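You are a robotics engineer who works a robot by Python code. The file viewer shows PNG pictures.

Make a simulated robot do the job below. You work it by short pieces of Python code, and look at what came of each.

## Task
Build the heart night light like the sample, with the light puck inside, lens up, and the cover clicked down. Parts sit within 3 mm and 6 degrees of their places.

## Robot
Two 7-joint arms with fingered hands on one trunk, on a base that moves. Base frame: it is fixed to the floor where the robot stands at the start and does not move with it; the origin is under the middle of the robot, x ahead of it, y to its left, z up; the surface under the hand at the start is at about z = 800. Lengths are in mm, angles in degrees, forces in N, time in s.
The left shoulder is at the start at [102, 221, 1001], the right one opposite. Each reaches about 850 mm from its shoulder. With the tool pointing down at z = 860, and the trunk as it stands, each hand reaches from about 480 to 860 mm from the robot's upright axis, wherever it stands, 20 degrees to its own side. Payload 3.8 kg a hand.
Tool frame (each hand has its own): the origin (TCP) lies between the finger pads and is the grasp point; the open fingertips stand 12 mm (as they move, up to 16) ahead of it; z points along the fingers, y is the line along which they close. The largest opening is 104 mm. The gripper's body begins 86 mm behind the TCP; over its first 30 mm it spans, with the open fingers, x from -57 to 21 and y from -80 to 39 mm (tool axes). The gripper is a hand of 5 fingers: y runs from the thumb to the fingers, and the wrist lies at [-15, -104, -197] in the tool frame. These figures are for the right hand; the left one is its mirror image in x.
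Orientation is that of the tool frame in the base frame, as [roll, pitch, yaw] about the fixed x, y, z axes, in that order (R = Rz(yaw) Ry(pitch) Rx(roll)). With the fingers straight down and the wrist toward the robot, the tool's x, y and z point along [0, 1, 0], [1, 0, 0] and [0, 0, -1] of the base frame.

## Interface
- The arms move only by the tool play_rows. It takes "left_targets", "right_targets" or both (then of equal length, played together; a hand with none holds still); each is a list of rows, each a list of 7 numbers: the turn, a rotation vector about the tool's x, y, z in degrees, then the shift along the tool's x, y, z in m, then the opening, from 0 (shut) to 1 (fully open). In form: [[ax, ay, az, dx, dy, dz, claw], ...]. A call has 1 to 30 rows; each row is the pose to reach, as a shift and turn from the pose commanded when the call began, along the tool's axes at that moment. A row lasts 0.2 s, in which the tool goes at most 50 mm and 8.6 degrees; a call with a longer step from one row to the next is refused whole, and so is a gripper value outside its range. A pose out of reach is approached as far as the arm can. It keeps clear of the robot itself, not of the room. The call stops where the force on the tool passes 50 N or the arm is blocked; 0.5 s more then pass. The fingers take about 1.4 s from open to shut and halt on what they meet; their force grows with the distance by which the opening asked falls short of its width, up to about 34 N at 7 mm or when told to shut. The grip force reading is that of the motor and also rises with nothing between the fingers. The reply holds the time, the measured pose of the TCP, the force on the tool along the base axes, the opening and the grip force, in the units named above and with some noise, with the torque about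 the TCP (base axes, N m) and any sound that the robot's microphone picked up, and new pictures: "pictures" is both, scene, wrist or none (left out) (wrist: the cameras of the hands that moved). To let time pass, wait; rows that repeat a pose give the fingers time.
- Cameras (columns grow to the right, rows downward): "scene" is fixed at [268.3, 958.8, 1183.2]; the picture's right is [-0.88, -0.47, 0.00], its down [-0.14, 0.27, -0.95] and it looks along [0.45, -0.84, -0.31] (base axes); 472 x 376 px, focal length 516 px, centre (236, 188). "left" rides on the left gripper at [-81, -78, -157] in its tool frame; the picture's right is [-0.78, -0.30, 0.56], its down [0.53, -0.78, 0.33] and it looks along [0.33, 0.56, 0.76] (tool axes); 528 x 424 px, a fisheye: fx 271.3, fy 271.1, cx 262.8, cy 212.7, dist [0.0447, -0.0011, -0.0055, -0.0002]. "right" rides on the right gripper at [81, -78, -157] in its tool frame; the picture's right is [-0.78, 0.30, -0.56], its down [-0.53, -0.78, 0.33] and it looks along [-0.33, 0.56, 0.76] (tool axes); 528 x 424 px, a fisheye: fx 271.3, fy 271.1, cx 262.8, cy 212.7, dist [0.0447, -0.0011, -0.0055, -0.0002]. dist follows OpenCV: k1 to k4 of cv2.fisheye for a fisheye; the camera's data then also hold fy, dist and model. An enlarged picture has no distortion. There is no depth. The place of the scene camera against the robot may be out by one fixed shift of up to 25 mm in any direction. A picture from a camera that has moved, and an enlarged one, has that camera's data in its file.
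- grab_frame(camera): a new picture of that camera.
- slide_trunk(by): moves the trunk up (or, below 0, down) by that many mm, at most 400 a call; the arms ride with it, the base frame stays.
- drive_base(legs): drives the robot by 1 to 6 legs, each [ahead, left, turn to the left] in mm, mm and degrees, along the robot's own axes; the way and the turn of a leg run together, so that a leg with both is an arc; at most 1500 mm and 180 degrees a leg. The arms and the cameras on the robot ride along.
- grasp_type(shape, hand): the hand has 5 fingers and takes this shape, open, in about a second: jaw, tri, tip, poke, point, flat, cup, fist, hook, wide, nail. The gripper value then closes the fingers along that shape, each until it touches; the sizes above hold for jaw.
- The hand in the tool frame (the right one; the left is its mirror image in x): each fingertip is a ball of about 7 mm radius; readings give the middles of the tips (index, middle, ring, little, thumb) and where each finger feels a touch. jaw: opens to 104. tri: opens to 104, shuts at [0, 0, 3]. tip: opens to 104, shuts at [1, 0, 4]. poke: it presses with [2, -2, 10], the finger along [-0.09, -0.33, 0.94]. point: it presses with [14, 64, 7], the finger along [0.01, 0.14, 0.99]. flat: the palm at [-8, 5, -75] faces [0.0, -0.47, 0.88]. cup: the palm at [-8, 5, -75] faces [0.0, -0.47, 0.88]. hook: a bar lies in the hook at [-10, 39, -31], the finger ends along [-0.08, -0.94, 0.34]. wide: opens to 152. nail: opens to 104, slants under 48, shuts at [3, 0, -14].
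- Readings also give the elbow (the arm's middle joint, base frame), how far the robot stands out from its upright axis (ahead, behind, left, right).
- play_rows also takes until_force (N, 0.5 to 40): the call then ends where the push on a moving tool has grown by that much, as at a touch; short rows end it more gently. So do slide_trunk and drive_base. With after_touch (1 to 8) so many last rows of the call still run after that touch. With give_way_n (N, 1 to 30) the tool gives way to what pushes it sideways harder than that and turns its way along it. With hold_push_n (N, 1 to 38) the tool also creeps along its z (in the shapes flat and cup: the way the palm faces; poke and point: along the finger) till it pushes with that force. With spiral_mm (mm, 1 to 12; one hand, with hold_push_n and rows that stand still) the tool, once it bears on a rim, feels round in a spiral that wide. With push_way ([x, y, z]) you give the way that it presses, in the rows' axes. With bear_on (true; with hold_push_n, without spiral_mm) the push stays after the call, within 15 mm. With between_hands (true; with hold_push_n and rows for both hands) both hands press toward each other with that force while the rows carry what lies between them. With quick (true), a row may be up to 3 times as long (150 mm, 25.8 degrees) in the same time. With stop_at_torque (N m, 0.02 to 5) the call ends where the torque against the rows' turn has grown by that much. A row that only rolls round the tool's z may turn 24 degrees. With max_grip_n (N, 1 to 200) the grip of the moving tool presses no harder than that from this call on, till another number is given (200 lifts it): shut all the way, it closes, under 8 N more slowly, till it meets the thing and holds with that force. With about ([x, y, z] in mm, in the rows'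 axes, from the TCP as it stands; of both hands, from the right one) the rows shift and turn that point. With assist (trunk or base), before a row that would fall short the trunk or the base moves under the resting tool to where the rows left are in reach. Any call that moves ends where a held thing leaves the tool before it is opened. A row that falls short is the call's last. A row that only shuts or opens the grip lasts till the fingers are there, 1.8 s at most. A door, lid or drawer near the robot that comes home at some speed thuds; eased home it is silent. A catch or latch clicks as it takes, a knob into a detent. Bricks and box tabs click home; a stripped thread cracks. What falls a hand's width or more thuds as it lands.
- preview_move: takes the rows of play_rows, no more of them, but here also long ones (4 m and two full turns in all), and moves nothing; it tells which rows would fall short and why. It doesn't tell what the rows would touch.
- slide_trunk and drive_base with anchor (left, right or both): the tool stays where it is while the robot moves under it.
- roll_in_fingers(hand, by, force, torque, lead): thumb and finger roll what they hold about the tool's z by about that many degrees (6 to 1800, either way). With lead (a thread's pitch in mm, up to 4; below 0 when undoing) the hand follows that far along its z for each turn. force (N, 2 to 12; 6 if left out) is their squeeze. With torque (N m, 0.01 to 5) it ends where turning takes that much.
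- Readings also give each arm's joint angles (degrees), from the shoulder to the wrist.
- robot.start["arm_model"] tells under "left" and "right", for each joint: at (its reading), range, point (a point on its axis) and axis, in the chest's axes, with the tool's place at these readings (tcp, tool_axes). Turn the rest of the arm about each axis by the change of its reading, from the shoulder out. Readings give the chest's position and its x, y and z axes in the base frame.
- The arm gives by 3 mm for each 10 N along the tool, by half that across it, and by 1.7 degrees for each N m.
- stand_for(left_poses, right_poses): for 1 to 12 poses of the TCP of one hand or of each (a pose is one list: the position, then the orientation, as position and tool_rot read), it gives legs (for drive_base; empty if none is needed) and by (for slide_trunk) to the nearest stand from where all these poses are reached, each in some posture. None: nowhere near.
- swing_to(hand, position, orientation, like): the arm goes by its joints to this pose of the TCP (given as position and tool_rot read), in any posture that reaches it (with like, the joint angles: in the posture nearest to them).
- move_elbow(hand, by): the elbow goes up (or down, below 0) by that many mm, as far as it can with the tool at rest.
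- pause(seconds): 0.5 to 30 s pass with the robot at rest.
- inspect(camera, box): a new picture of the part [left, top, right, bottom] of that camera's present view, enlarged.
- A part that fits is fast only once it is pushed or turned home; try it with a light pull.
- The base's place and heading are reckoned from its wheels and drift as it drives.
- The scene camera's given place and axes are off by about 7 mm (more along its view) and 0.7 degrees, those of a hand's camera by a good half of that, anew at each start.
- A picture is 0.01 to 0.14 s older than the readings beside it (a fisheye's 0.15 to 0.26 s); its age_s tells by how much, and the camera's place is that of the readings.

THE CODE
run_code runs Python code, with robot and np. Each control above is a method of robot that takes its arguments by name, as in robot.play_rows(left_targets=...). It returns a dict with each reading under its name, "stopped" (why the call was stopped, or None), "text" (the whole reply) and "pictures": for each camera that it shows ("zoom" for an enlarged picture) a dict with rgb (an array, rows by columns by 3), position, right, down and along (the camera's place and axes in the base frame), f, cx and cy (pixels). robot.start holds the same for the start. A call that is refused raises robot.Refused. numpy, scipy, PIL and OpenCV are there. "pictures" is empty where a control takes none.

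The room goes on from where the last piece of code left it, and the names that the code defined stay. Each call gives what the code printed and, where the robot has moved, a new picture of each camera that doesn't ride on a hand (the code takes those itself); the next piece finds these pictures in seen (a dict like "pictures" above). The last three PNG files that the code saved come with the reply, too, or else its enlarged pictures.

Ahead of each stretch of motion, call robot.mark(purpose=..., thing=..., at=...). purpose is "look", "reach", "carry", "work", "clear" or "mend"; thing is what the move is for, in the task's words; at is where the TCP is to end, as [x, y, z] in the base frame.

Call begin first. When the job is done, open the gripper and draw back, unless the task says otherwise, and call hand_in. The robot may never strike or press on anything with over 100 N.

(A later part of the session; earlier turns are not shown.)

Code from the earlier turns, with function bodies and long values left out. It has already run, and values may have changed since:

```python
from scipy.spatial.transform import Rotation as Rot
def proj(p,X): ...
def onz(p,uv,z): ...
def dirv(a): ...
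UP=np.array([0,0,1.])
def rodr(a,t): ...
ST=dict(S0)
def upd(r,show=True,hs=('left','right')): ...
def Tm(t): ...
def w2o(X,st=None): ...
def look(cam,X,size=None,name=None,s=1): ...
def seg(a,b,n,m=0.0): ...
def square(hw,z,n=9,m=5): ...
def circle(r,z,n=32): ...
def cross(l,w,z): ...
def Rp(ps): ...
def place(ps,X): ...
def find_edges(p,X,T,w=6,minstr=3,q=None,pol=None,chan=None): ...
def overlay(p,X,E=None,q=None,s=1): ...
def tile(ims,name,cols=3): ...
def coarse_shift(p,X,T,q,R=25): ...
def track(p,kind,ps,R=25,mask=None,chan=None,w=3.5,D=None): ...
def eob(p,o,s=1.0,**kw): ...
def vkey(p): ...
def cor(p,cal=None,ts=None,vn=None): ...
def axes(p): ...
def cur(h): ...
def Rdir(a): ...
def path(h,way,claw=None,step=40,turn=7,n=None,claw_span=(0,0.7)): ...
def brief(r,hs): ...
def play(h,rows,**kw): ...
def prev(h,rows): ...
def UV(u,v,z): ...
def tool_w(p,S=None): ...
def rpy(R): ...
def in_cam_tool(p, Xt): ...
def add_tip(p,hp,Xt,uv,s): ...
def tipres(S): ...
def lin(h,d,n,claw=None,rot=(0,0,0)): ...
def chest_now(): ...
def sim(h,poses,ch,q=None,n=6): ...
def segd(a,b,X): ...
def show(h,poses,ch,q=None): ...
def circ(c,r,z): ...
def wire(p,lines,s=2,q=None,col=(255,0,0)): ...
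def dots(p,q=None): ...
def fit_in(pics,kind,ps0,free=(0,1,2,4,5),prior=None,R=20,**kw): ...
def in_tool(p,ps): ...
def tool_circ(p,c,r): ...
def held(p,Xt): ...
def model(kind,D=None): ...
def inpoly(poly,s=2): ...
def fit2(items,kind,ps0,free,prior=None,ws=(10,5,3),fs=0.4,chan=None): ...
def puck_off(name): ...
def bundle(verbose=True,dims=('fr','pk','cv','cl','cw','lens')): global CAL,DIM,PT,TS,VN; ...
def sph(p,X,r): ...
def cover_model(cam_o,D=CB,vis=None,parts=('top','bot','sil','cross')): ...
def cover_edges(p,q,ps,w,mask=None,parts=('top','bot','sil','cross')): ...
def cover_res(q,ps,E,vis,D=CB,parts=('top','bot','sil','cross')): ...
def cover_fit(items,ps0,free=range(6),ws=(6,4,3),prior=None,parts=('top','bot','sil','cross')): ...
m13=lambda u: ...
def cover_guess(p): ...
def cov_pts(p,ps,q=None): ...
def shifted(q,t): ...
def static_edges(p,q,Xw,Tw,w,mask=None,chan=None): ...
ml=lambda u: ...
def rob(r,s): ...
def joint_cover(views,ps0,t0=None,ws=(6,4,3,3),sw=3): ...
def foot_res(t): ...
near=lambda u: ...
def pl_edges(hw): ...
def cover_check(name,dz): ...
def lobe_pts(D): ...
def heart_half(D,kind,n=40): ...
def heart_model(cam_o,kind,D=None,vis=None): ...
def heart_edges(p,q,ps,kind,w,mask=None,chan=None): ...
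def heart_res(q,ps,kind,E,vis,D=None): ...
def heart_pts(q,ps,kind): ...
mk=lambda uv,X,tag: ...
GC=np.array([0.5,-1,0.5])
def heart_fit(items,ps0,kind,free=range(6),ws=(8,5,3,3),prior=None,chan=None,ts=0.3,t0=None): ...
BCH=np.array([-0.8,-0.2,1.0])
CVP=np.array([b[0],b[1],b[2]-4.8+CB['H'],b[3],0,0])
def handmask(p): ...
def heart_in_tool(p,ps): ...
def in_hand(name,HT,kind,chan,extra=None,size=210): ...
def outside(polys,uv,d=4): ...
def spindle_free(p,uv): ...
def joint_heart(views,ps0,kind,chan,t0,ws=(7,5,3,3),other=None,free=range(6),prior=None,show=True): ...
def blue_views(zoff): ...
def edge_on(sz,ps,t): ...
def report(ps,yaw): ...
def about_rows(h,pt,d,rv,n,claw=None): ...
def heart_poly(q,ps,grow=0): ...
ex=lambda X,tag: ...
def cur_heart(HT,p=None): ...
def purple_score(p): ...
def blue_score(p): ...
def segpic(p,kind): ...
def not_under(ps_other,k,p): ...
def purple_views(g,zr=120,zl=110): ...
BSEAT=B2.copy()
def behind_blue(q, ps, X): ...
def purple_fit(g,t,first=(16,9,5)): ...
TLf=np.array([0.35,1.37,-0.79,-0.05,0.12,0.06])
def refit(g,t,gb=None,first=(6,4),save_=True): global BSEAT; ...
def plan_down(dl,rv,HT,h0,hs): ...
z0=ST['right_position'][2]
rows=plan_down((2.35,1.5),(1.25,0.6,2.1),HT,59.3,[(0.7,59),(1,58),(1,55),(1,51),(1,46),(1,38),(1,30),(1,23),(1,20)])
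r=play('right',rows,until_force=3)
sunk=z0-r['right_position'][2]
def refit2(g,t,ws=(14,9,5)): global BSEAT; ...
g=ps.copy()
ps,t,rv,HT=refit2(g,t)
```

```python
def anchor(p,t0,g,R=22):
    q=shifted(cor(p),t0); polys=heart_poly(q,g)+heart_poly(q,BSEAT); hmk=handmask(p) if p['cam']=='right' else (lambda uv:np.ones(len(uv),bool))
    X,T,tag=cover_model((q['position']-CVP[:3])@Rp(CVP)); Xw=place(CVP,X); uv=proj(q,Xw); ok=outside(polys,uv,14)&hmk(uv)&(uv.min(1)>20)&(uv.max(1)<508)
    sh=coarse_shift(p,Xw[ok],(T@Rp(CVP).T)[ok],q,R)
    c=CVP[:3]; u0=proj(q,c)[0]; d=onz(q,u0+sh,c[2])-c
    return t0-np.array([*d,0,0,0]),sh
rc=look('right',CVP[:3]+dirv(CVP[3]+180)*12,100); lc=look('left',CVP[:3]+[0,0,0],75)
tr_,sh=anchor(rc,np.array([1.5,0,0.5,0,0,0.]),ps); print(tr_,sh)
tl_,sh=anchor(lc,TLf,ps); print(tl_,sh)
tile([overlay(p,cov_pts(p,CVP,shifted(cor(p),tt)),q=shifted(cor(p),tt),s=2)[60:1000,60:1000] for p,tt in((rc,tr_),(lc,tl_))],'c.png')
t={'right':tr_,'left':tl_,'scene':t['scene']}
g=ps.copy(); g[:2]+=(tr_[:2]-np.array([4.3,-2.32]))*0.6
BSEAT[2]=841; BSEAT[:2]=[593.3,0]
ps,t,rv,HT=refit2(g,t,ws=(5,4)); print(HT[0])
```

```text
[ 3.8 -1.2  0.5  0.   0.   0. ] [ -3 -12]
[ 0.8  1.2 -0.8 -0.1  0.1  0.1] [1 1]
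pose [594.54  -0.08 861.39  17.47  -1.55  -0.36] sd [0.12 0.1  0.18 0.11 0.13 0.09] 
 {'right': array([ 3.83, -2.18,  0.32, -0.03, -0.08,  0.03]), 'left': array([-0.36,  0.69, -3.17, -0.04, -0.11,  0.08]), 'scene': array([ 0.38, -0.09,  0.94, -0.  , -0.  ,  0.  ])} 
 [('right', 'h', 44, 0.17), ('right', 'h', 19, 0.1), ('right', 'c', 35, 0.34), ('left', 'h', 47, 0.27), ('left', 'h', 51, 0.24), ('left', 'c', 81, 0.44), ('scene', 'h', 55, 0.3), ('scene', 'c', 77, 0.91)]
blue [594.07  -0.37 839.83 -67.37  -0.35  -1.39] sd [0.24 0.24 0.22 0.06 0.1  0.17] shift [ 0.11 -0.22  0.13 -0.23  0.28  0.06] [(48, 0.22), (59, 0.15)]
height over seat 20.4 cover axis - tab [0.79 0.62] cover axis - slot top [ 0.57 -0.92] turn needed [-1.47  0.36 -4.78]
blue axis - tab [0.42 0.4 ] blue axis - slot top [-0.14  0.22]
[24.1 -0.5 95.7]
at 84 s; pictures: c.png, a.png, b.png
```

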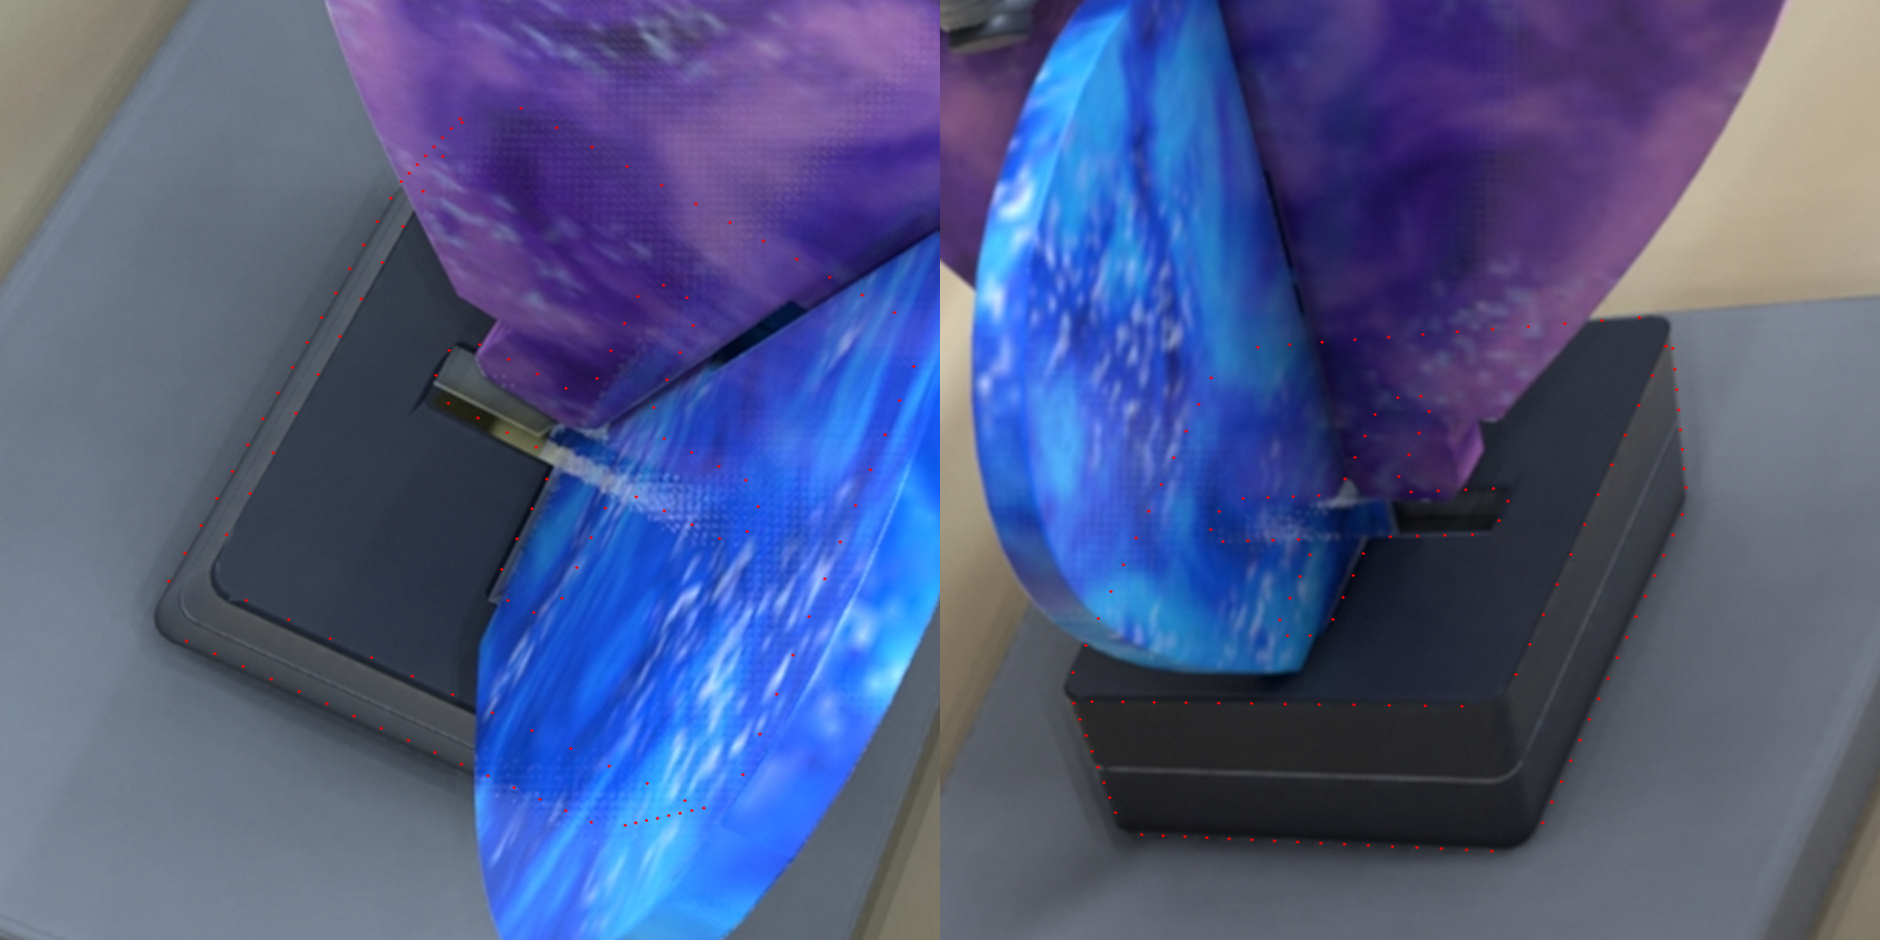

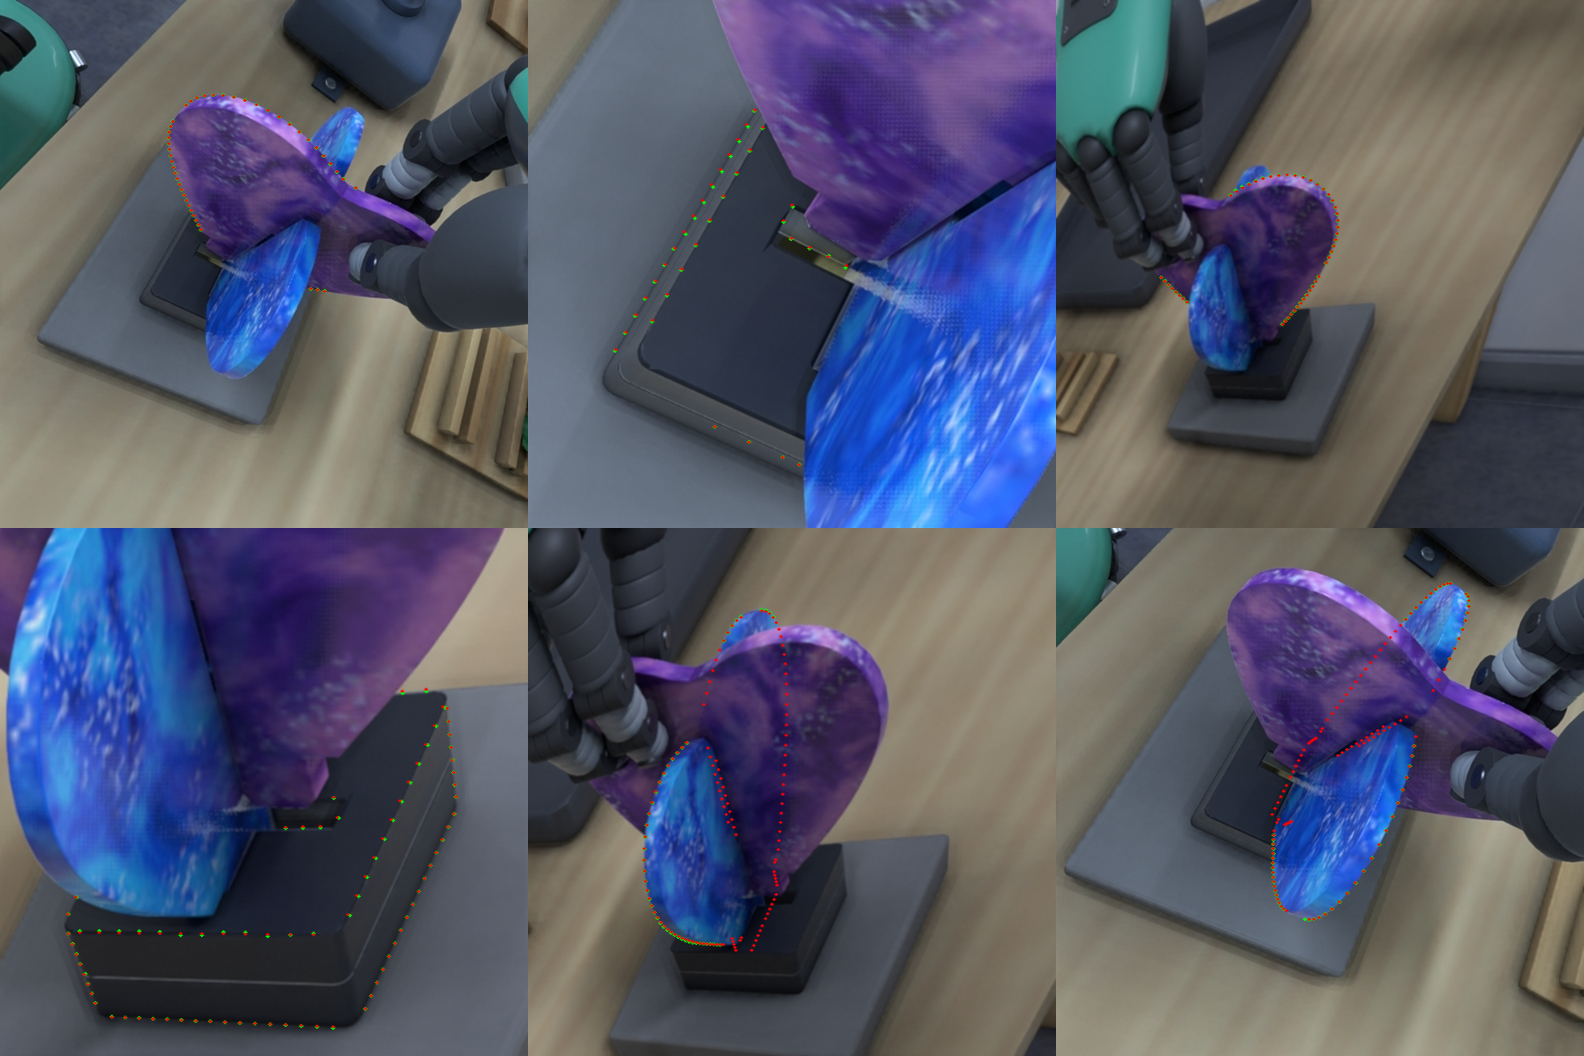

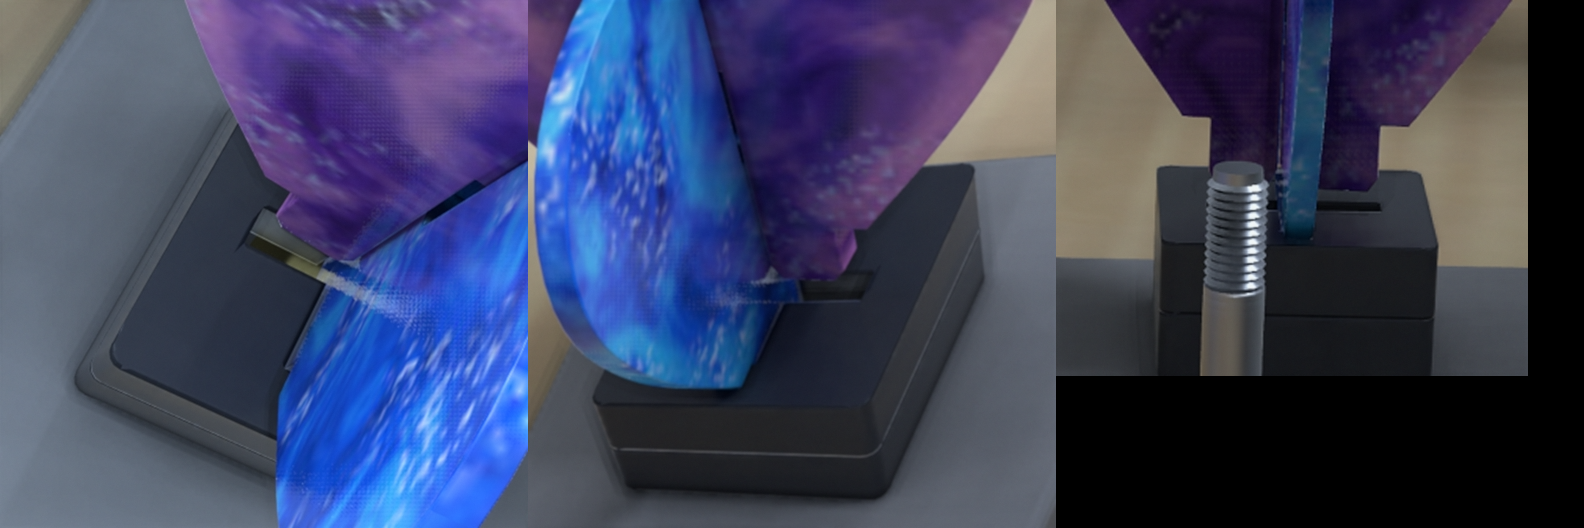

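```python
r=upd(robot.pause(seconds=0.6),False); brief(r,['right'])
rc=look('right',CVP[:3]+dirv(CVP[3]+180)*12,100); lc=look('left',CVP[:3]+[0,0,0],75)
tl_,sh=anchor(lc,TLf,ps); print(tl_,sh)
tr_,sh=anchor(rc,np.array([1.5,0,0.5,0,0,0.]),ps); print(tr_,sh)
tile([overlay(p,cov_pts(p,CVP,shifted(cor(p),tt)),q=shifted(cor(p),tt),s=2)[60:1000,60:1000] for p,tt in((rc,tr_),(lc,tl_))],'c.png')
t={'right':tr_,'left':tl_,'scene':np.array([0,0.05,0.2,0,0,0])}
g=ps.copy(); g[2]=860.6
ps,t,rv,HT=refit2(g,t,ws=(12,7,4)); print(HT[0])
```

```text
t 84.7 stopped None
  right {'position': [615.8, 11.5, 957.1], 'tool_rot': [179.5, -1.1, -158.5], 'contact_force': [0.1, -0.5, -0.7], 'mean force': [-0.52, -0.07, -0.62], 'wrist_torque': [0.02, 0.01, -0.02], 'width': 0.1, 'grasp_force': 18.0, 'shape': 'tri', 'fingertips': [[8.4, 7.3, 4.4], [-7.6, 7.0, 3.8], [-24.8, -3.8, -64.8], [-37.0, -6.4, -70.6], [-0.4, -7.5, 4.0]], 'touch': [[8.1, 3.5, 4.0], [-8.3, 3.1, 4.2], None, None, [0.4, -2.4, 4.6]], 'joint angles': [92.0, 52.1, -44.2, 106.6, 112.7, -93.6, -31.7], 'elbow': [557.1, -327.3, 968.1]}
[ 0.8  1.2 -0.8 -0.1  0.1  0.1] [1 1]
[ 3.7 -1.7  0.5  0.   0.   0. ] [ -1 -13]
pose [593.88   1.16 861.05  18.72  -1.37  -0.57] sd [0.14 0.1  0.13 0.11 0.13 0.09] 
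 {'right': array([ 2.8 , -0.75,  0.67, -0.05, -0.06, -0.13]), 'left': array([-0.25,  0.7 ,  0.07,  0.02,  0.18,  0.22]), 'scene': array([-0.12,  0.06,  0.13, -0.  , -0.  , -0.  ])} 
 [('right', 'h', 44, 0.16), ('right', 'h', 19, 0.14), ('right', 'c', 47, 0.26), ('left', 'h', 47, 0.2), ('left', 'h', 48, 0.47), ('left', 'c', 81, 0.24), ('scene', 'h', 55, 0.21), ('scene', 'c', 76, 0.33)]
blue [593.9    0.4  841.16 -67.48  -0.22  -1.3 ] sd [0.25 0.25 0.23 0.06 0.1  0.18] shift [ 0.05 -0.06 -0.05 -0.02 -0.06 -0.16] [(49, 0.43), (60, 0.15)]
height over seat 20.1 cover axis - tab [ 0.65 -0.78] cover axis - slot top [ 0.18 -2.14] turn needed [-1.31  0.58 -3.53]
blue axis - tab [ 0.2  -0.26] blue axis - slot top [-0.49 -0.35]
[23.9 -1.  96.6]
at 85 s; pictures: scene, c.png, a.png, b.png
```

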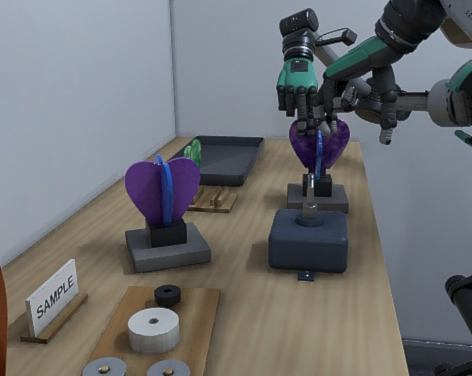

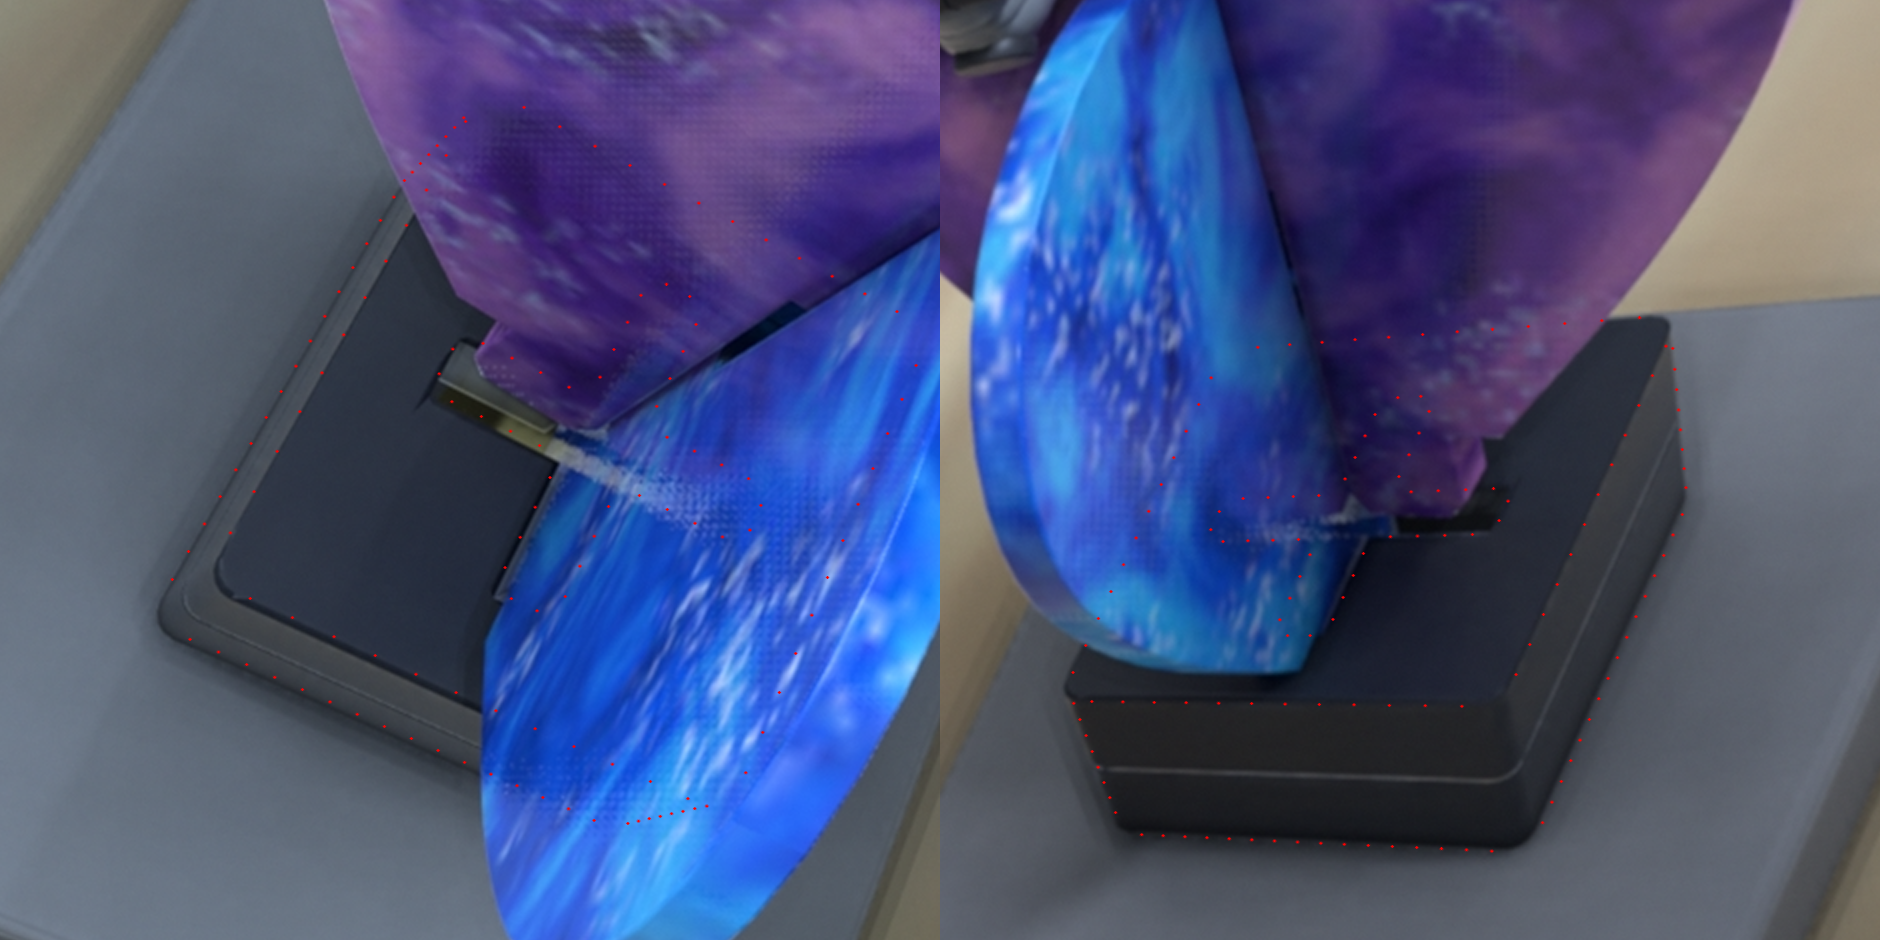

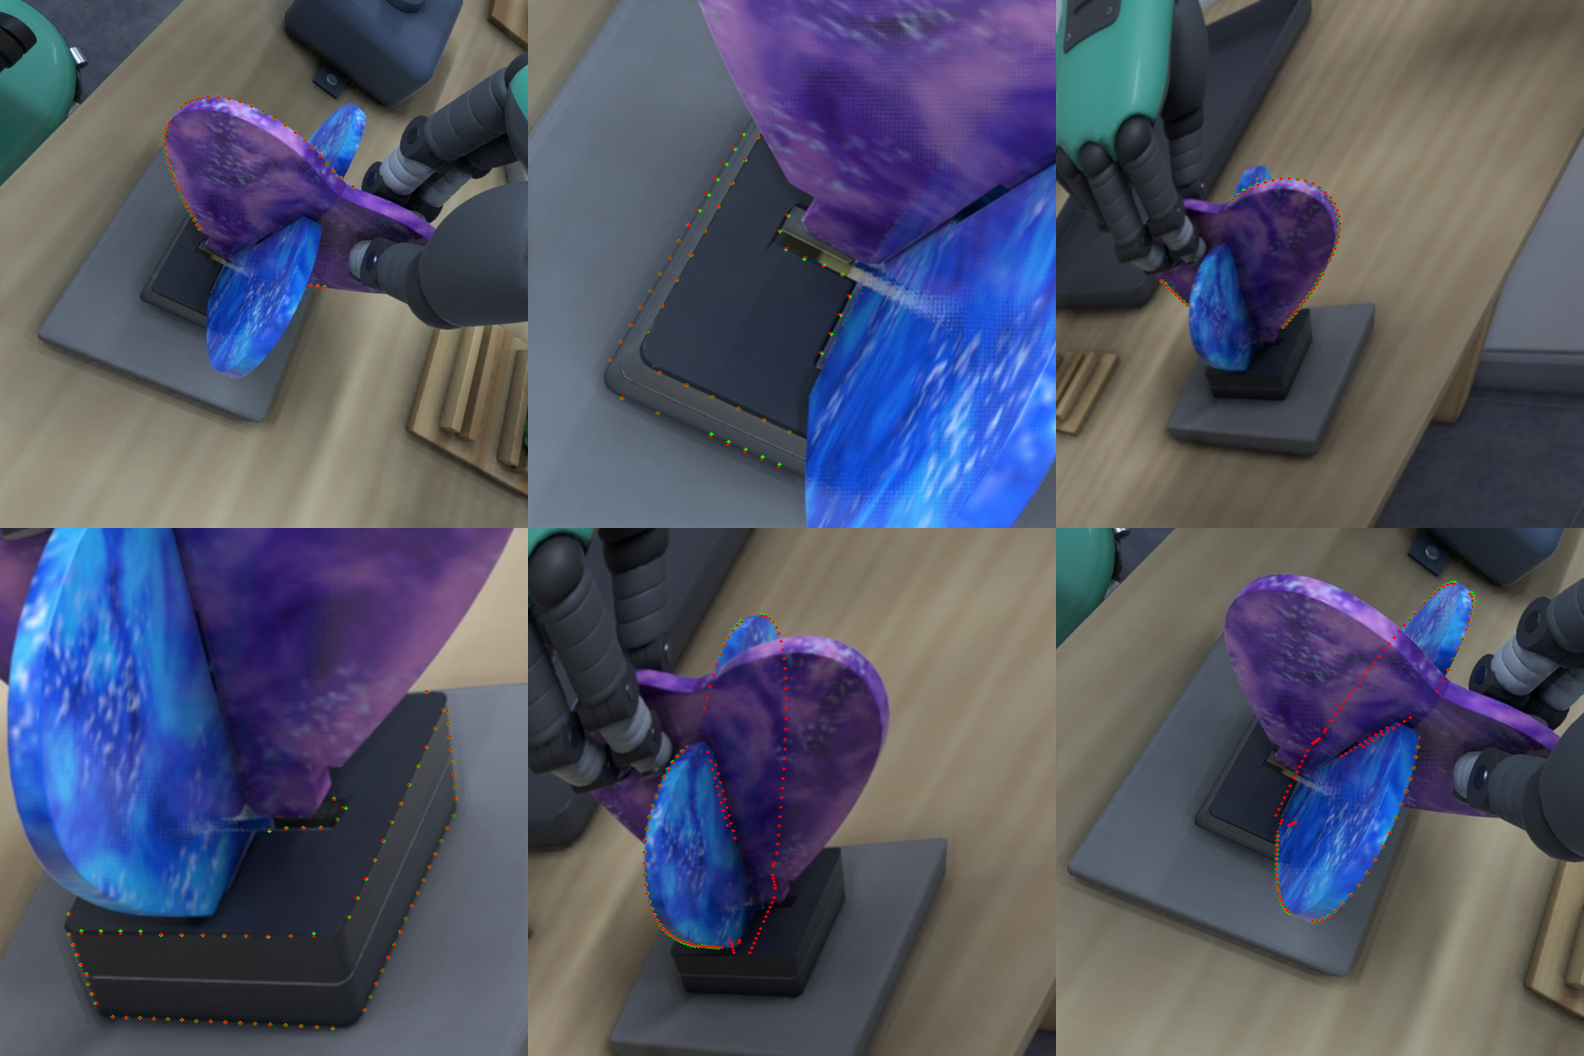

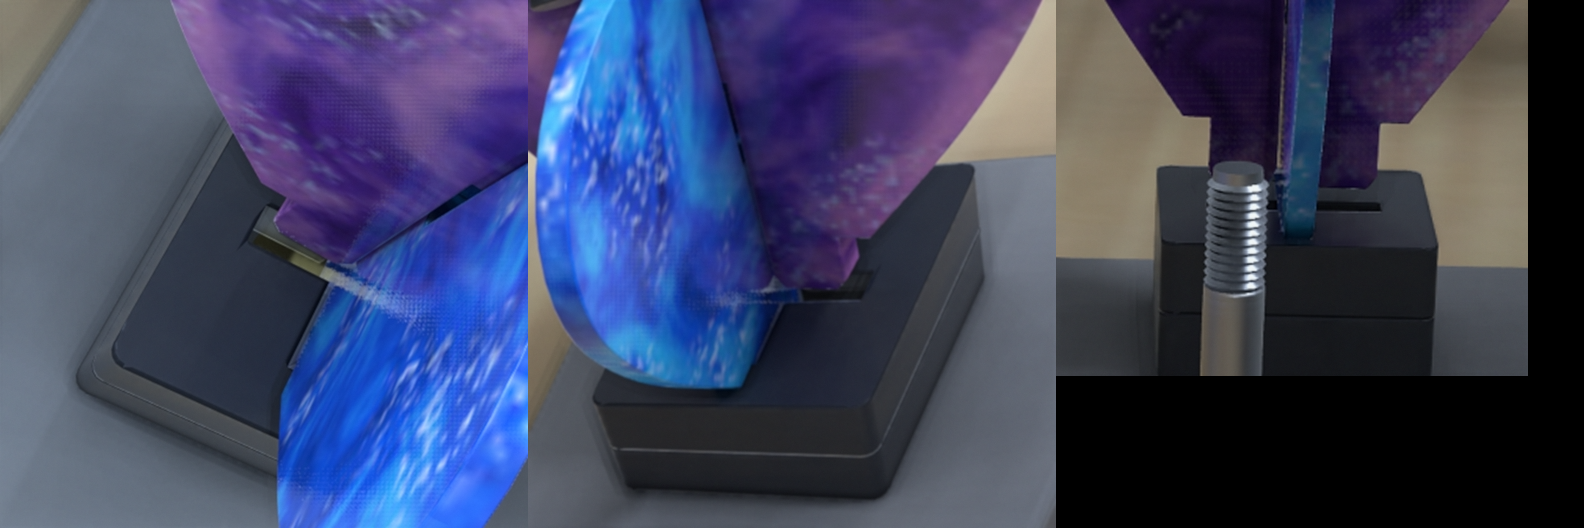

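```python
import inspect as _i
print(rv, HT, t)
rows=plan_down((0.65,-0.78),rv,HT,20.1,[(0.7,19.5),(1,18),(1,16),(1,14),(1,11),(1,7),(1,3),(1,0),(1,-2)])
print(np.round(rows,4))
```

```text
[-1.3  0.6 -3.5] (array([23.9, -1. , 96.6]), array([[-1., -0.,  0.],
       [-0.,  1.,  0.],
       [-0.,  0., -1.]])) {'right': array([ 2.8, -0.8,  0.7, -0.1, -0.1, -0.1]), 'left': array([-0.2,  0.7,  0.1,  0. ,  0.2,  0.2]), 'scene': array([-0.1,  0.1,  0.1, -0. , -0. , -0. ])}
[[-0.9  0.4 -2.5 -0.  -0.   0.   0. ]
 [-1.3  0.6 -3.5 -0.  -0.   0.   0. ]
 [-1.3  0.6 -3.5 -0.  -0.   0.   0. ]
 [-1.3  0.6 -3.5 -0.  -0.   0.   0. ]
 [-1.3  0.6 -3.5 -0.  -0.   0.   0. ]
 [-1.3  0.6 -3.5 -0.  -0.   0.   0. ]
 [-1.3  0.6 -3.5 -0.  -0.   0.   0. ]
 [-1.3  0.6 -3.5 -0.  -0.   0.   0. ]
 [-1.3  0.6 -3.5 -0.  -0.   0.   0. ]]
at 85 s; pictures: none, as the robot has not moved
```

```python
print(np.round(np.array(rows)[:,3:6]*1000,2))
robot.mark(purpose='carry',thing='purple heart',at=[615.5,10,936])
z0=ST['right']['position'][2] if isinstance(ST.get('right'),dict) else None
r=play('right',rows,until_force=3)
print(r['text'])
```

```text
[[-0.2 -1.1  0.8]
 [-0.3 -1.5  2.3]
 [-0.4 -1.5  4.3]
 [-0.4 -1.5  6.3]
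 [-0.5 -1.6  9.3]
 [-0.6 -1.6 13.3]
 [-0.6 -1.6 17.3]
 [-0.7 -1.7 20.3]
 [-0.7 -1.7 22.3]]
t 87.5 stopped stopped in row 9 (right hand): the force on the tool changed by as much as was asked; the commanded pose now lies on the row's line, as far along as the tool got
  right {'position': [617.5, 10.8, 935.8], 'tool_rot': [178.2, -1.5, -154.9], 'contact_force': [-0.7, -0.5, 1.7], 'wrist_torque': [0.0, 0.04, 0.02], 'width': 0.1, 'grasp_force': 18.3, 'shape': 'tri', 'fingertips': [[8.4, 7.3, 4.4], [-7.6, 7.0, 3.8], [-24.8, -3.8, -64.8], [-37.0, -6.4, -70.6], [0.2, -7.7, 4.5]], 'touch': [[8.8, 4.2, 4.4], [-8.4, 2.5, 3.8], None, None, [0.5, -2.8, 4.2]], 'joint angles': [89.7, 53.2, -45.5, 106.1, 114.3, -92.3, -37.1], 'elbow': [554.5, -334.3, 961.2]}
  {"right joints allow a turn about the tool's z of": [230.0, -130.0], 'stopped in row 9 (right hand)': "the force on the tool changed by as much as was asked; the commanded pose now lies on the row's line, as far along as the tool got"}
t: 87.5
left_position: [453.7, 246.1, 1010.9]
left_tool_rot: [179.7, -0.2, 75.0]
left_contact_force: [0.0, 0.5, -0.1]
left_wrist_torque: [0.02, 0.0, -0.02]
left_width: 75.0
left_grasp_force: 0.1
left_shape: tri
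left_fingertips: [[-9.0, 44.3, 4.2], [9.4, 44.6, 3.4], [25.5, -6.4, -55.3], [37.0, -7.4, -62.2], [1.1, -45.9, 3.4]]
left_joint angles: [118.0, 66.0, -56.2, 132.1, 101.5, -86.9, 34.2]
left_elbow: [168.6, 504.5, 1045.0]
right_position: [617.5, 10.8, 935.8]
right_tool_rot: [178.2, -1.5, -154.9]
right_contact_force: [-0.7, -0.5, 1.7]
right_wrist_torque: [0.0, 0.04, 0.02]
right_width: 0.1
right_grasp_force: 18.3
right_shape: tri
right_fingertips: [[8.4, 7.3, 4.4], [-7.6, 7.0, 3.8], [-24.8, -3.8, -64.8], [-37.0, -6.4, -70.6], [0.2, -7.7, 4.5]]
right_touch: [[8.8, 4.2, 4.4], [-8.4, 2.5, 3.8], -, -, [0.5, -2.8, 4.2]]
right_joint angles: [89.7, 53.2, -45.5, 106.1, 114.3, -92.3, -37.1]
right_elbow: [554.5, -334.3, 961.2]
right joints allow a turn about the tool's z of: [230.0, -130.0]
trunk travel left (down, up): [-103.0, 353.0]
robot x, y, heading: [123.4, -27.9, 21.4]
stands out: [554.0, 354.0, 550.0, 522.0]
chest position: [181.2, -5.1, 1017.8]
chest axes: [[0.8819, 0.347, -0.3191], [-0.3661, 0.9306, -0.0001], [0.2969, 0.1169, 0.9477]]
stopped in row 9 (right hand): the force on the tool changed by as much as was asked; the commanded pose now lies on the row's line, as far along as the tool got
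at 88 s; pictures: scene
```

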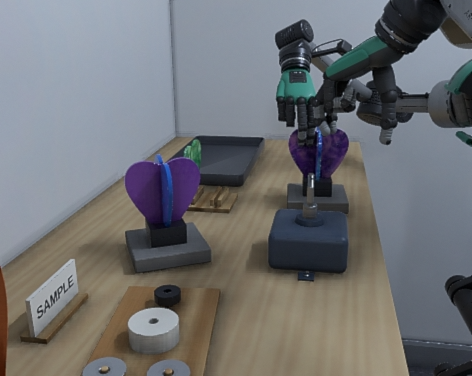

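```python
g=ps.copy(); g=cur_heart(HT)
print(g)
try:
    ps,t,rv,HT=refit2(g,t,ws=(12,7,4))
    print(ps,BSEAT)
except Exception as e:
    import traceback; traceback.print_exc()
```

```text
[591.8   2.  838.8  22.2  -0.4  -0.1]
pose [593.66  -0.02 840.69  22.56   0.03   0.12] sd [0.19 0.12 0.15 0.13 0.13 0.13] 
 {'right': array([ 2.71, -1.82,  1.  , -0.09,  0.08,  0.  ]), 'left': array([ 0.5 ,  0.87, -1.66, -0.03,  0.11,  0.1 ]), 'scene': array([-0.09,  0.01,  0.18, -0.  , -0.  , -0.  ])} 
 [('right', 'h', 40, 0.17), ('right', 'h', 13, 0.06), ('right', 'c', 39, 0.21), ('left', 'h', 45, 0.2), ('left', 'h', 45, 0.18), ('left', 'c', 67, 0.26), ('scene', 'h', 43, 0.18), ('scene', 'c', 61, 0.24)]
blue [593.76   0.25 840.64 -67.75  -0.02   0.09] sd [0.23 0.24 0.19 0.05 0.09 0.16] shift [ 0.03  0.04  0.08 -0.01 -0.01 -0.  ] [(60, 0.29), (57, 0.11)]
height over seat -0.3 cover axis - tab [0.   0.23] cover axis - slot top [0.12 0.25] turn needed [ 0.02 -0.13  0.33]
blue axis - tab [-0.19  0.21] blue axis - slot top [-0.09  0.14]
[593.7  -0.  840.7  22.6   0.    0.1] [593.8   0.2 840.6 -67.7  -0.    0.1]
at 88 s; pictures: a.png, b.png
```

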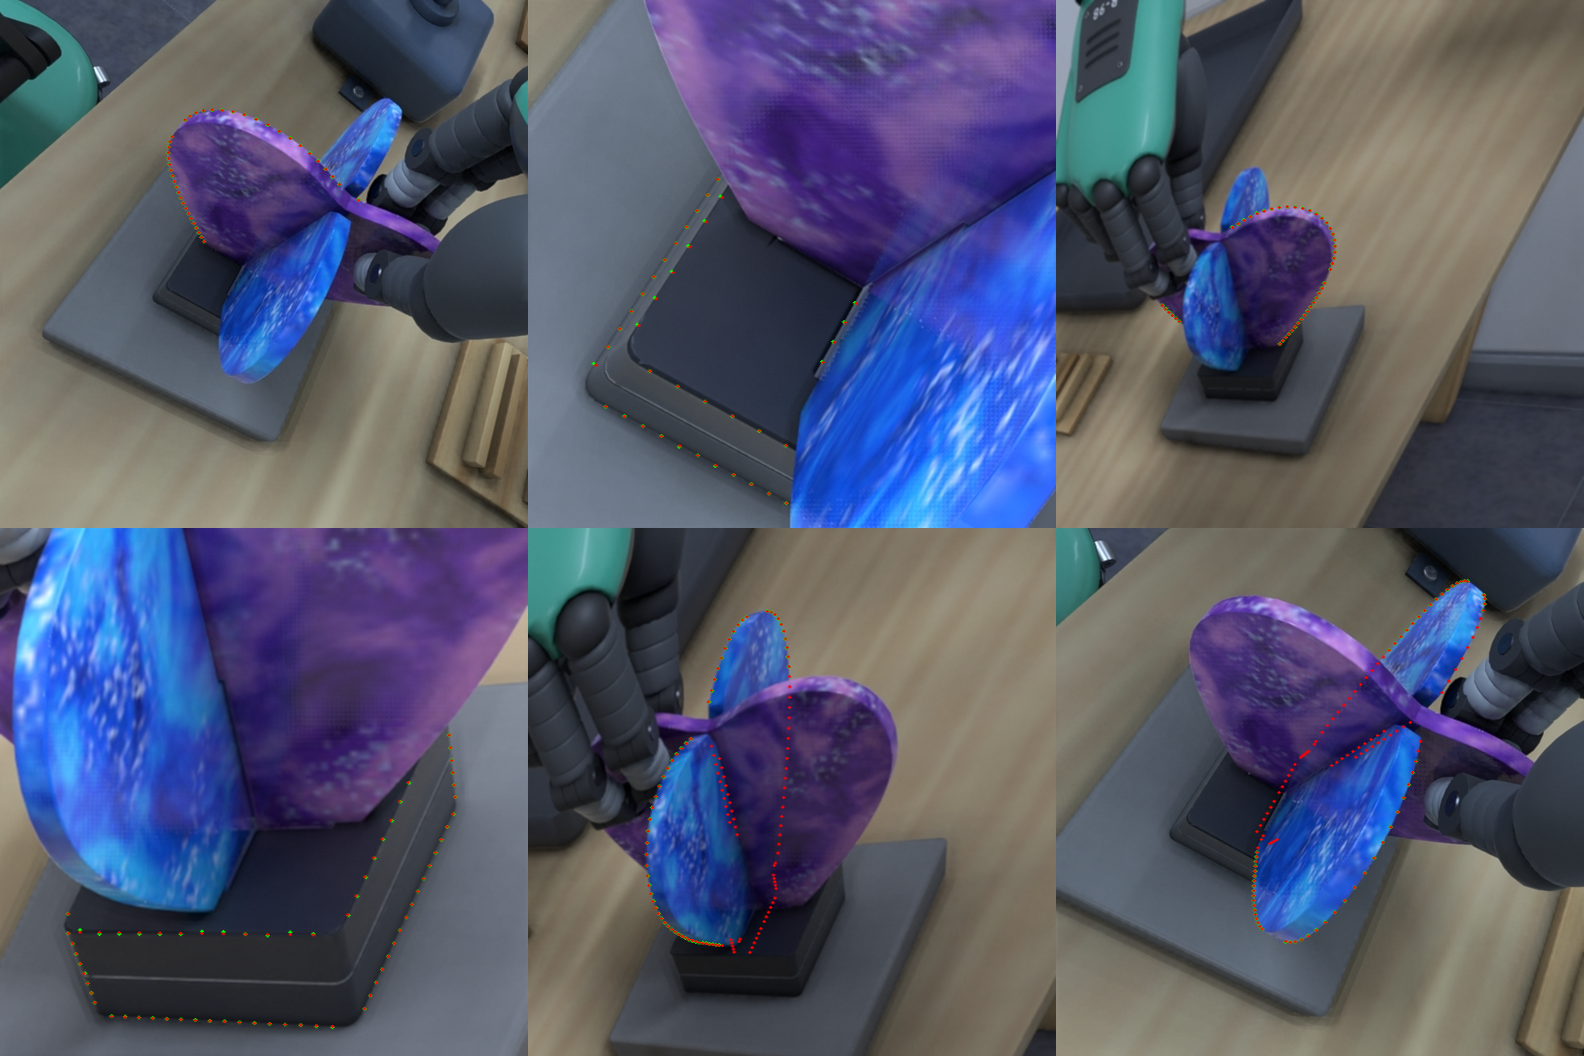

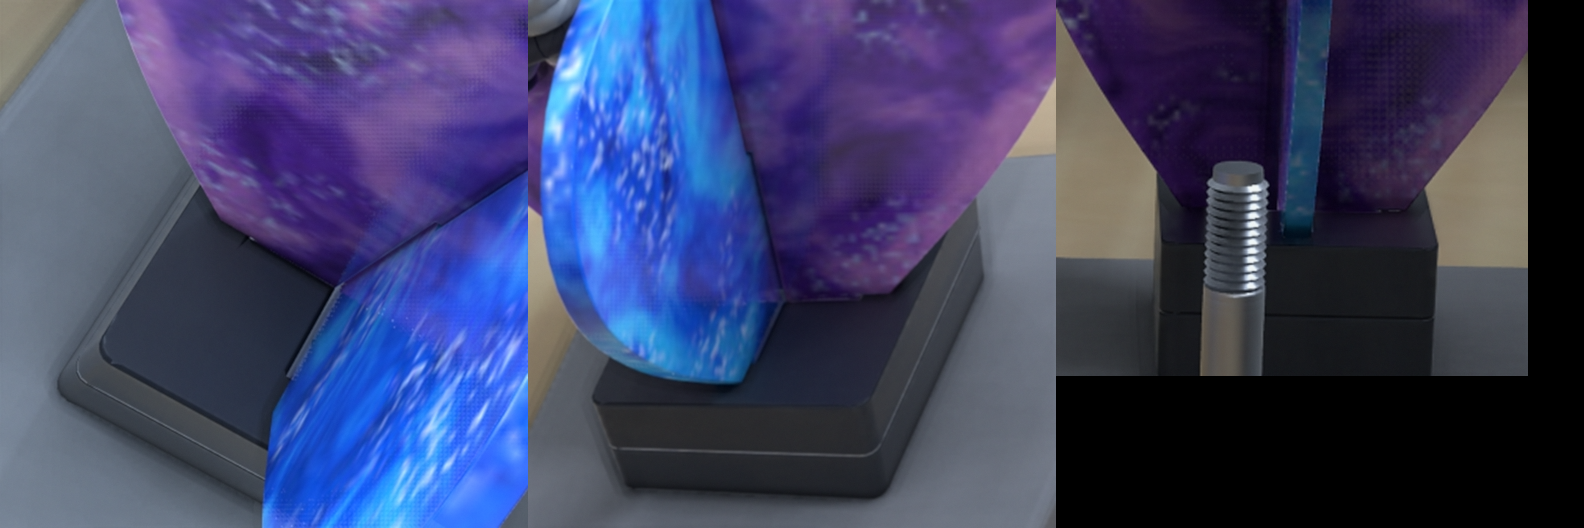

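```python
p0,R0=cur('right'); print(p0, R0)
dn=-UP@R0; back=dirv(CVP[3]+180)@R0; right=dirv(CVP[3]-90)@R0
def row(d,c): return [0,0,0,*(np.array(d)/1000).tolist(),c]
rows=[row(0*dn,0.27),row(-8*dn,0.27),row(-24*dn,0.27),row(-45*dn,0.27),row(-68*dn,0.33),row(-88*dn+10*right+8*back,0.42),row(-100*dn+35*right+25*back,0.52),row(-105*dn+68*right+48*back,0.62),row(-105*dn+100*right+70*back,0.7),row(-105*dn+120*right+84*back,0.72)]
print(prev('right',rows))
print(p0+R0@(np.array(rows[-1][3:6])*1000))
```

```text
[617.5  10.8 935.8] [[-0.9 -0.4 -0. ]
 [-0.4  0.9  0. ]
 [ 0.   0.  -1. ]]
10 rows; every row is in reach
right fingertips at the last pose, as now bent (base frame): [[575.0, -129.0, 1036.0], [589.0, -123.0, 1036.0], [612.0, -127.0, 1104.0], [624.0, -124.0, 1109.0], [589.0, -140.0, 1036.0]]
None
[ 585.1 -132.1 1040.8]
at 88 s; pictures: scene
```

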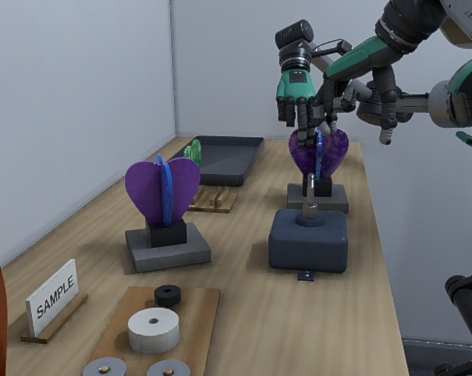

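```python
robot.mark(purpose='clear',thing='purple heart',at=[585,-132,1041])
r=play('right',rows,pictures='both')
print(r['text'][-400:])
ims=[look('scene',CVP[:3]+[0,0,35],190),look('scene',np.array([740,335,890.]),190),look('left',CVP[:3]+[0,0,35],200),look('right',CVP[:3]+[0,0,35],200)]
tile([wire(p,[],1) for p in ims],'a.png',2)
```

```text
t 91.7 stopped None
  right {'position': [585.1, -134.0, 1039.7], 'tool_rot': [178.2, -1.3, -154.9], 'contact_force': [-1.0, -0.2, -0.6], 'wrist_torque': [0.01, 0.03, -0.03], 'width': 75.0, 'grasp_force': 0.1, 'shape': 'tri', 'fingertips': [[8.0, 44.0, 4.2], [-9.6, 44.9, 4.3], [-24.7, -7.9, -54.8], [-35.8, -7.8, -62.2], [0.6, -45.3, 3.4]], 'joint angles': [93.5, 70.5, -30.9, 106.3, 133.5, -108.0, -37.6], 'elbow': [502.7, -405.0, 1001.9]}
  {"right joints allow a turn about the tool's z of": [110.0, -20.0]}
, 70.5, -30.9, 106.3, 133.5, -108.0, -37.6]
right_elbow: [502.7, -405.0, 1001.9]
right joints allow a turn about the tool's z of: [110.0, -20.0]
trunk travel left (down, up): [-103.0, 353.0]
robot x, y, heading: [123.4, -27.9, 21.4]
stands out: [476.0, 354.0, 550.0, 565.0]
chest position: [181.2, -5.2, 1018.3]
chest axes: [[0.8821, 0.347, -0.3186], [-0.3661, 0.9306, 0.0], [0.2965, 0.1166, 0.9479]]
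at 92 s; pictures: scene, a.png
```

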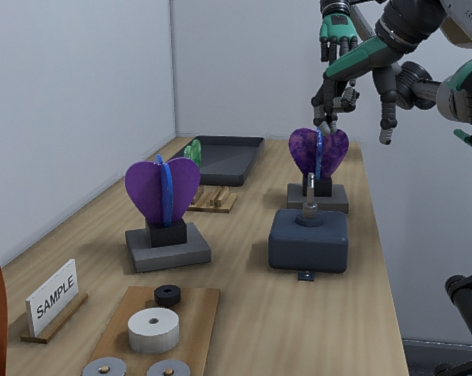

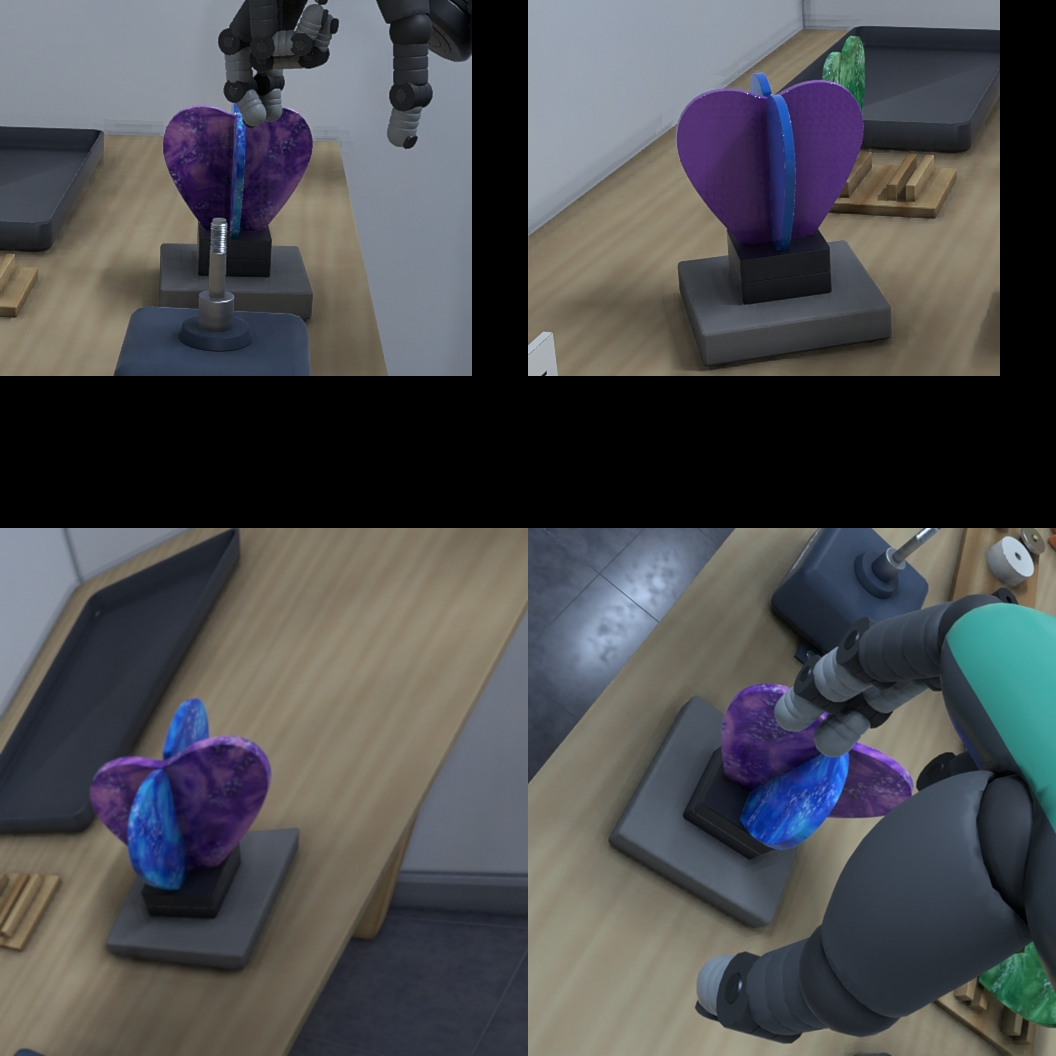

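```python
lb=look('left',CVP[:3]+[0,0,42],140); sb=look('scene',CVP[:3]+[0,0,42],160)
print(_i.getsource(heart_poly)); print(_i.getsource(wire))
from PIL import Image, ImageDraw
import cv2
outs=[]
for p in (lb,sb):
    q=shifted(cor(p),t[p['cam']]); im=np.ascontiguousarray(p['rgb']).copy()
    im=cv2.resize(im,None,fx=1.6,fy=1.6,interpolation=cv2.INTER_CUBIC)
    for g_,c in ((ps,(255,255,0)),(BSEAT,(255,0,0))):
        for poly in heart_poly(q,g_):
            for u in np.array(poly)[::2]:
                cv2.circle(im,(int(round((u[0]+0.5)*1.6-0.5)),int(round((u[1]+0.5)*1.6-0.5))),1,c,-1)
    outs.append(im)
H=max(o.shape[0] for o in outs)
Image.fromarray(np.hstack([np.pad(o,((0,H-o.shape[0]),(0,0),(0,0))) for o in outs])).save('a.png')
```

```text
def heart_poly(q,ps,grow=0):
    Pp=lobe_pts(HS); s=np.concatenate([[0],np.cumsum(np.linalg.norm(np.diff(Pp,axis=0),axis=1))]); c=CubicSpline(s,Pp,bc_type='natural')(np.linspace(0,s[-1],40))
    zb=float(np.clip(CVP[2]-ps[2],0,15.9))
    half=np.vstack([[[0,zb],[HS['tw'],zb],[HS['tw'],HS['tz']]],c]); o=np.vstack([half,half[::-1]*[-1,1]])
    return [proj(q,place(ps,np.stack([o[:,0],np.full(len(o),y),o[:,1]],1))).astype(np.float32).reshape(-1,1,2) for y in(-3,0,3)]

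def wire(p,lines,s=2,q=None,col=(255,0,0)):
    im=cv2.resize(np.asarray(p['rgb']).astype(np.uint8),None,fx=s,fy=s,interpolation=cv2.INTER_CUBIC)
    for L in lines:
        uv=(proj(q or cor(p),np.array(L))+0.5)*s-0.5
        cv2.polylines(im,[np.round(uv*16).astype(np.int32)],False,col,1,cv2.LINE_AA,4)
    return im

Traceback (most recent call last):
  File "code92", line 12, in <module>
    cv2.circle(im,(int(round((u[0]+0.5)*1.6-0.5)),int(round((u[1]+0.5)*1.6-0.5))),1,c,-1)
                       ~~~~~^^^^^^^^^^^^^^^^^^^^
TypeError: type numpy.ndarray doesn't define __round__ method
at 92 s; pictures: 559_zoom.png, 561_zoom.png
```

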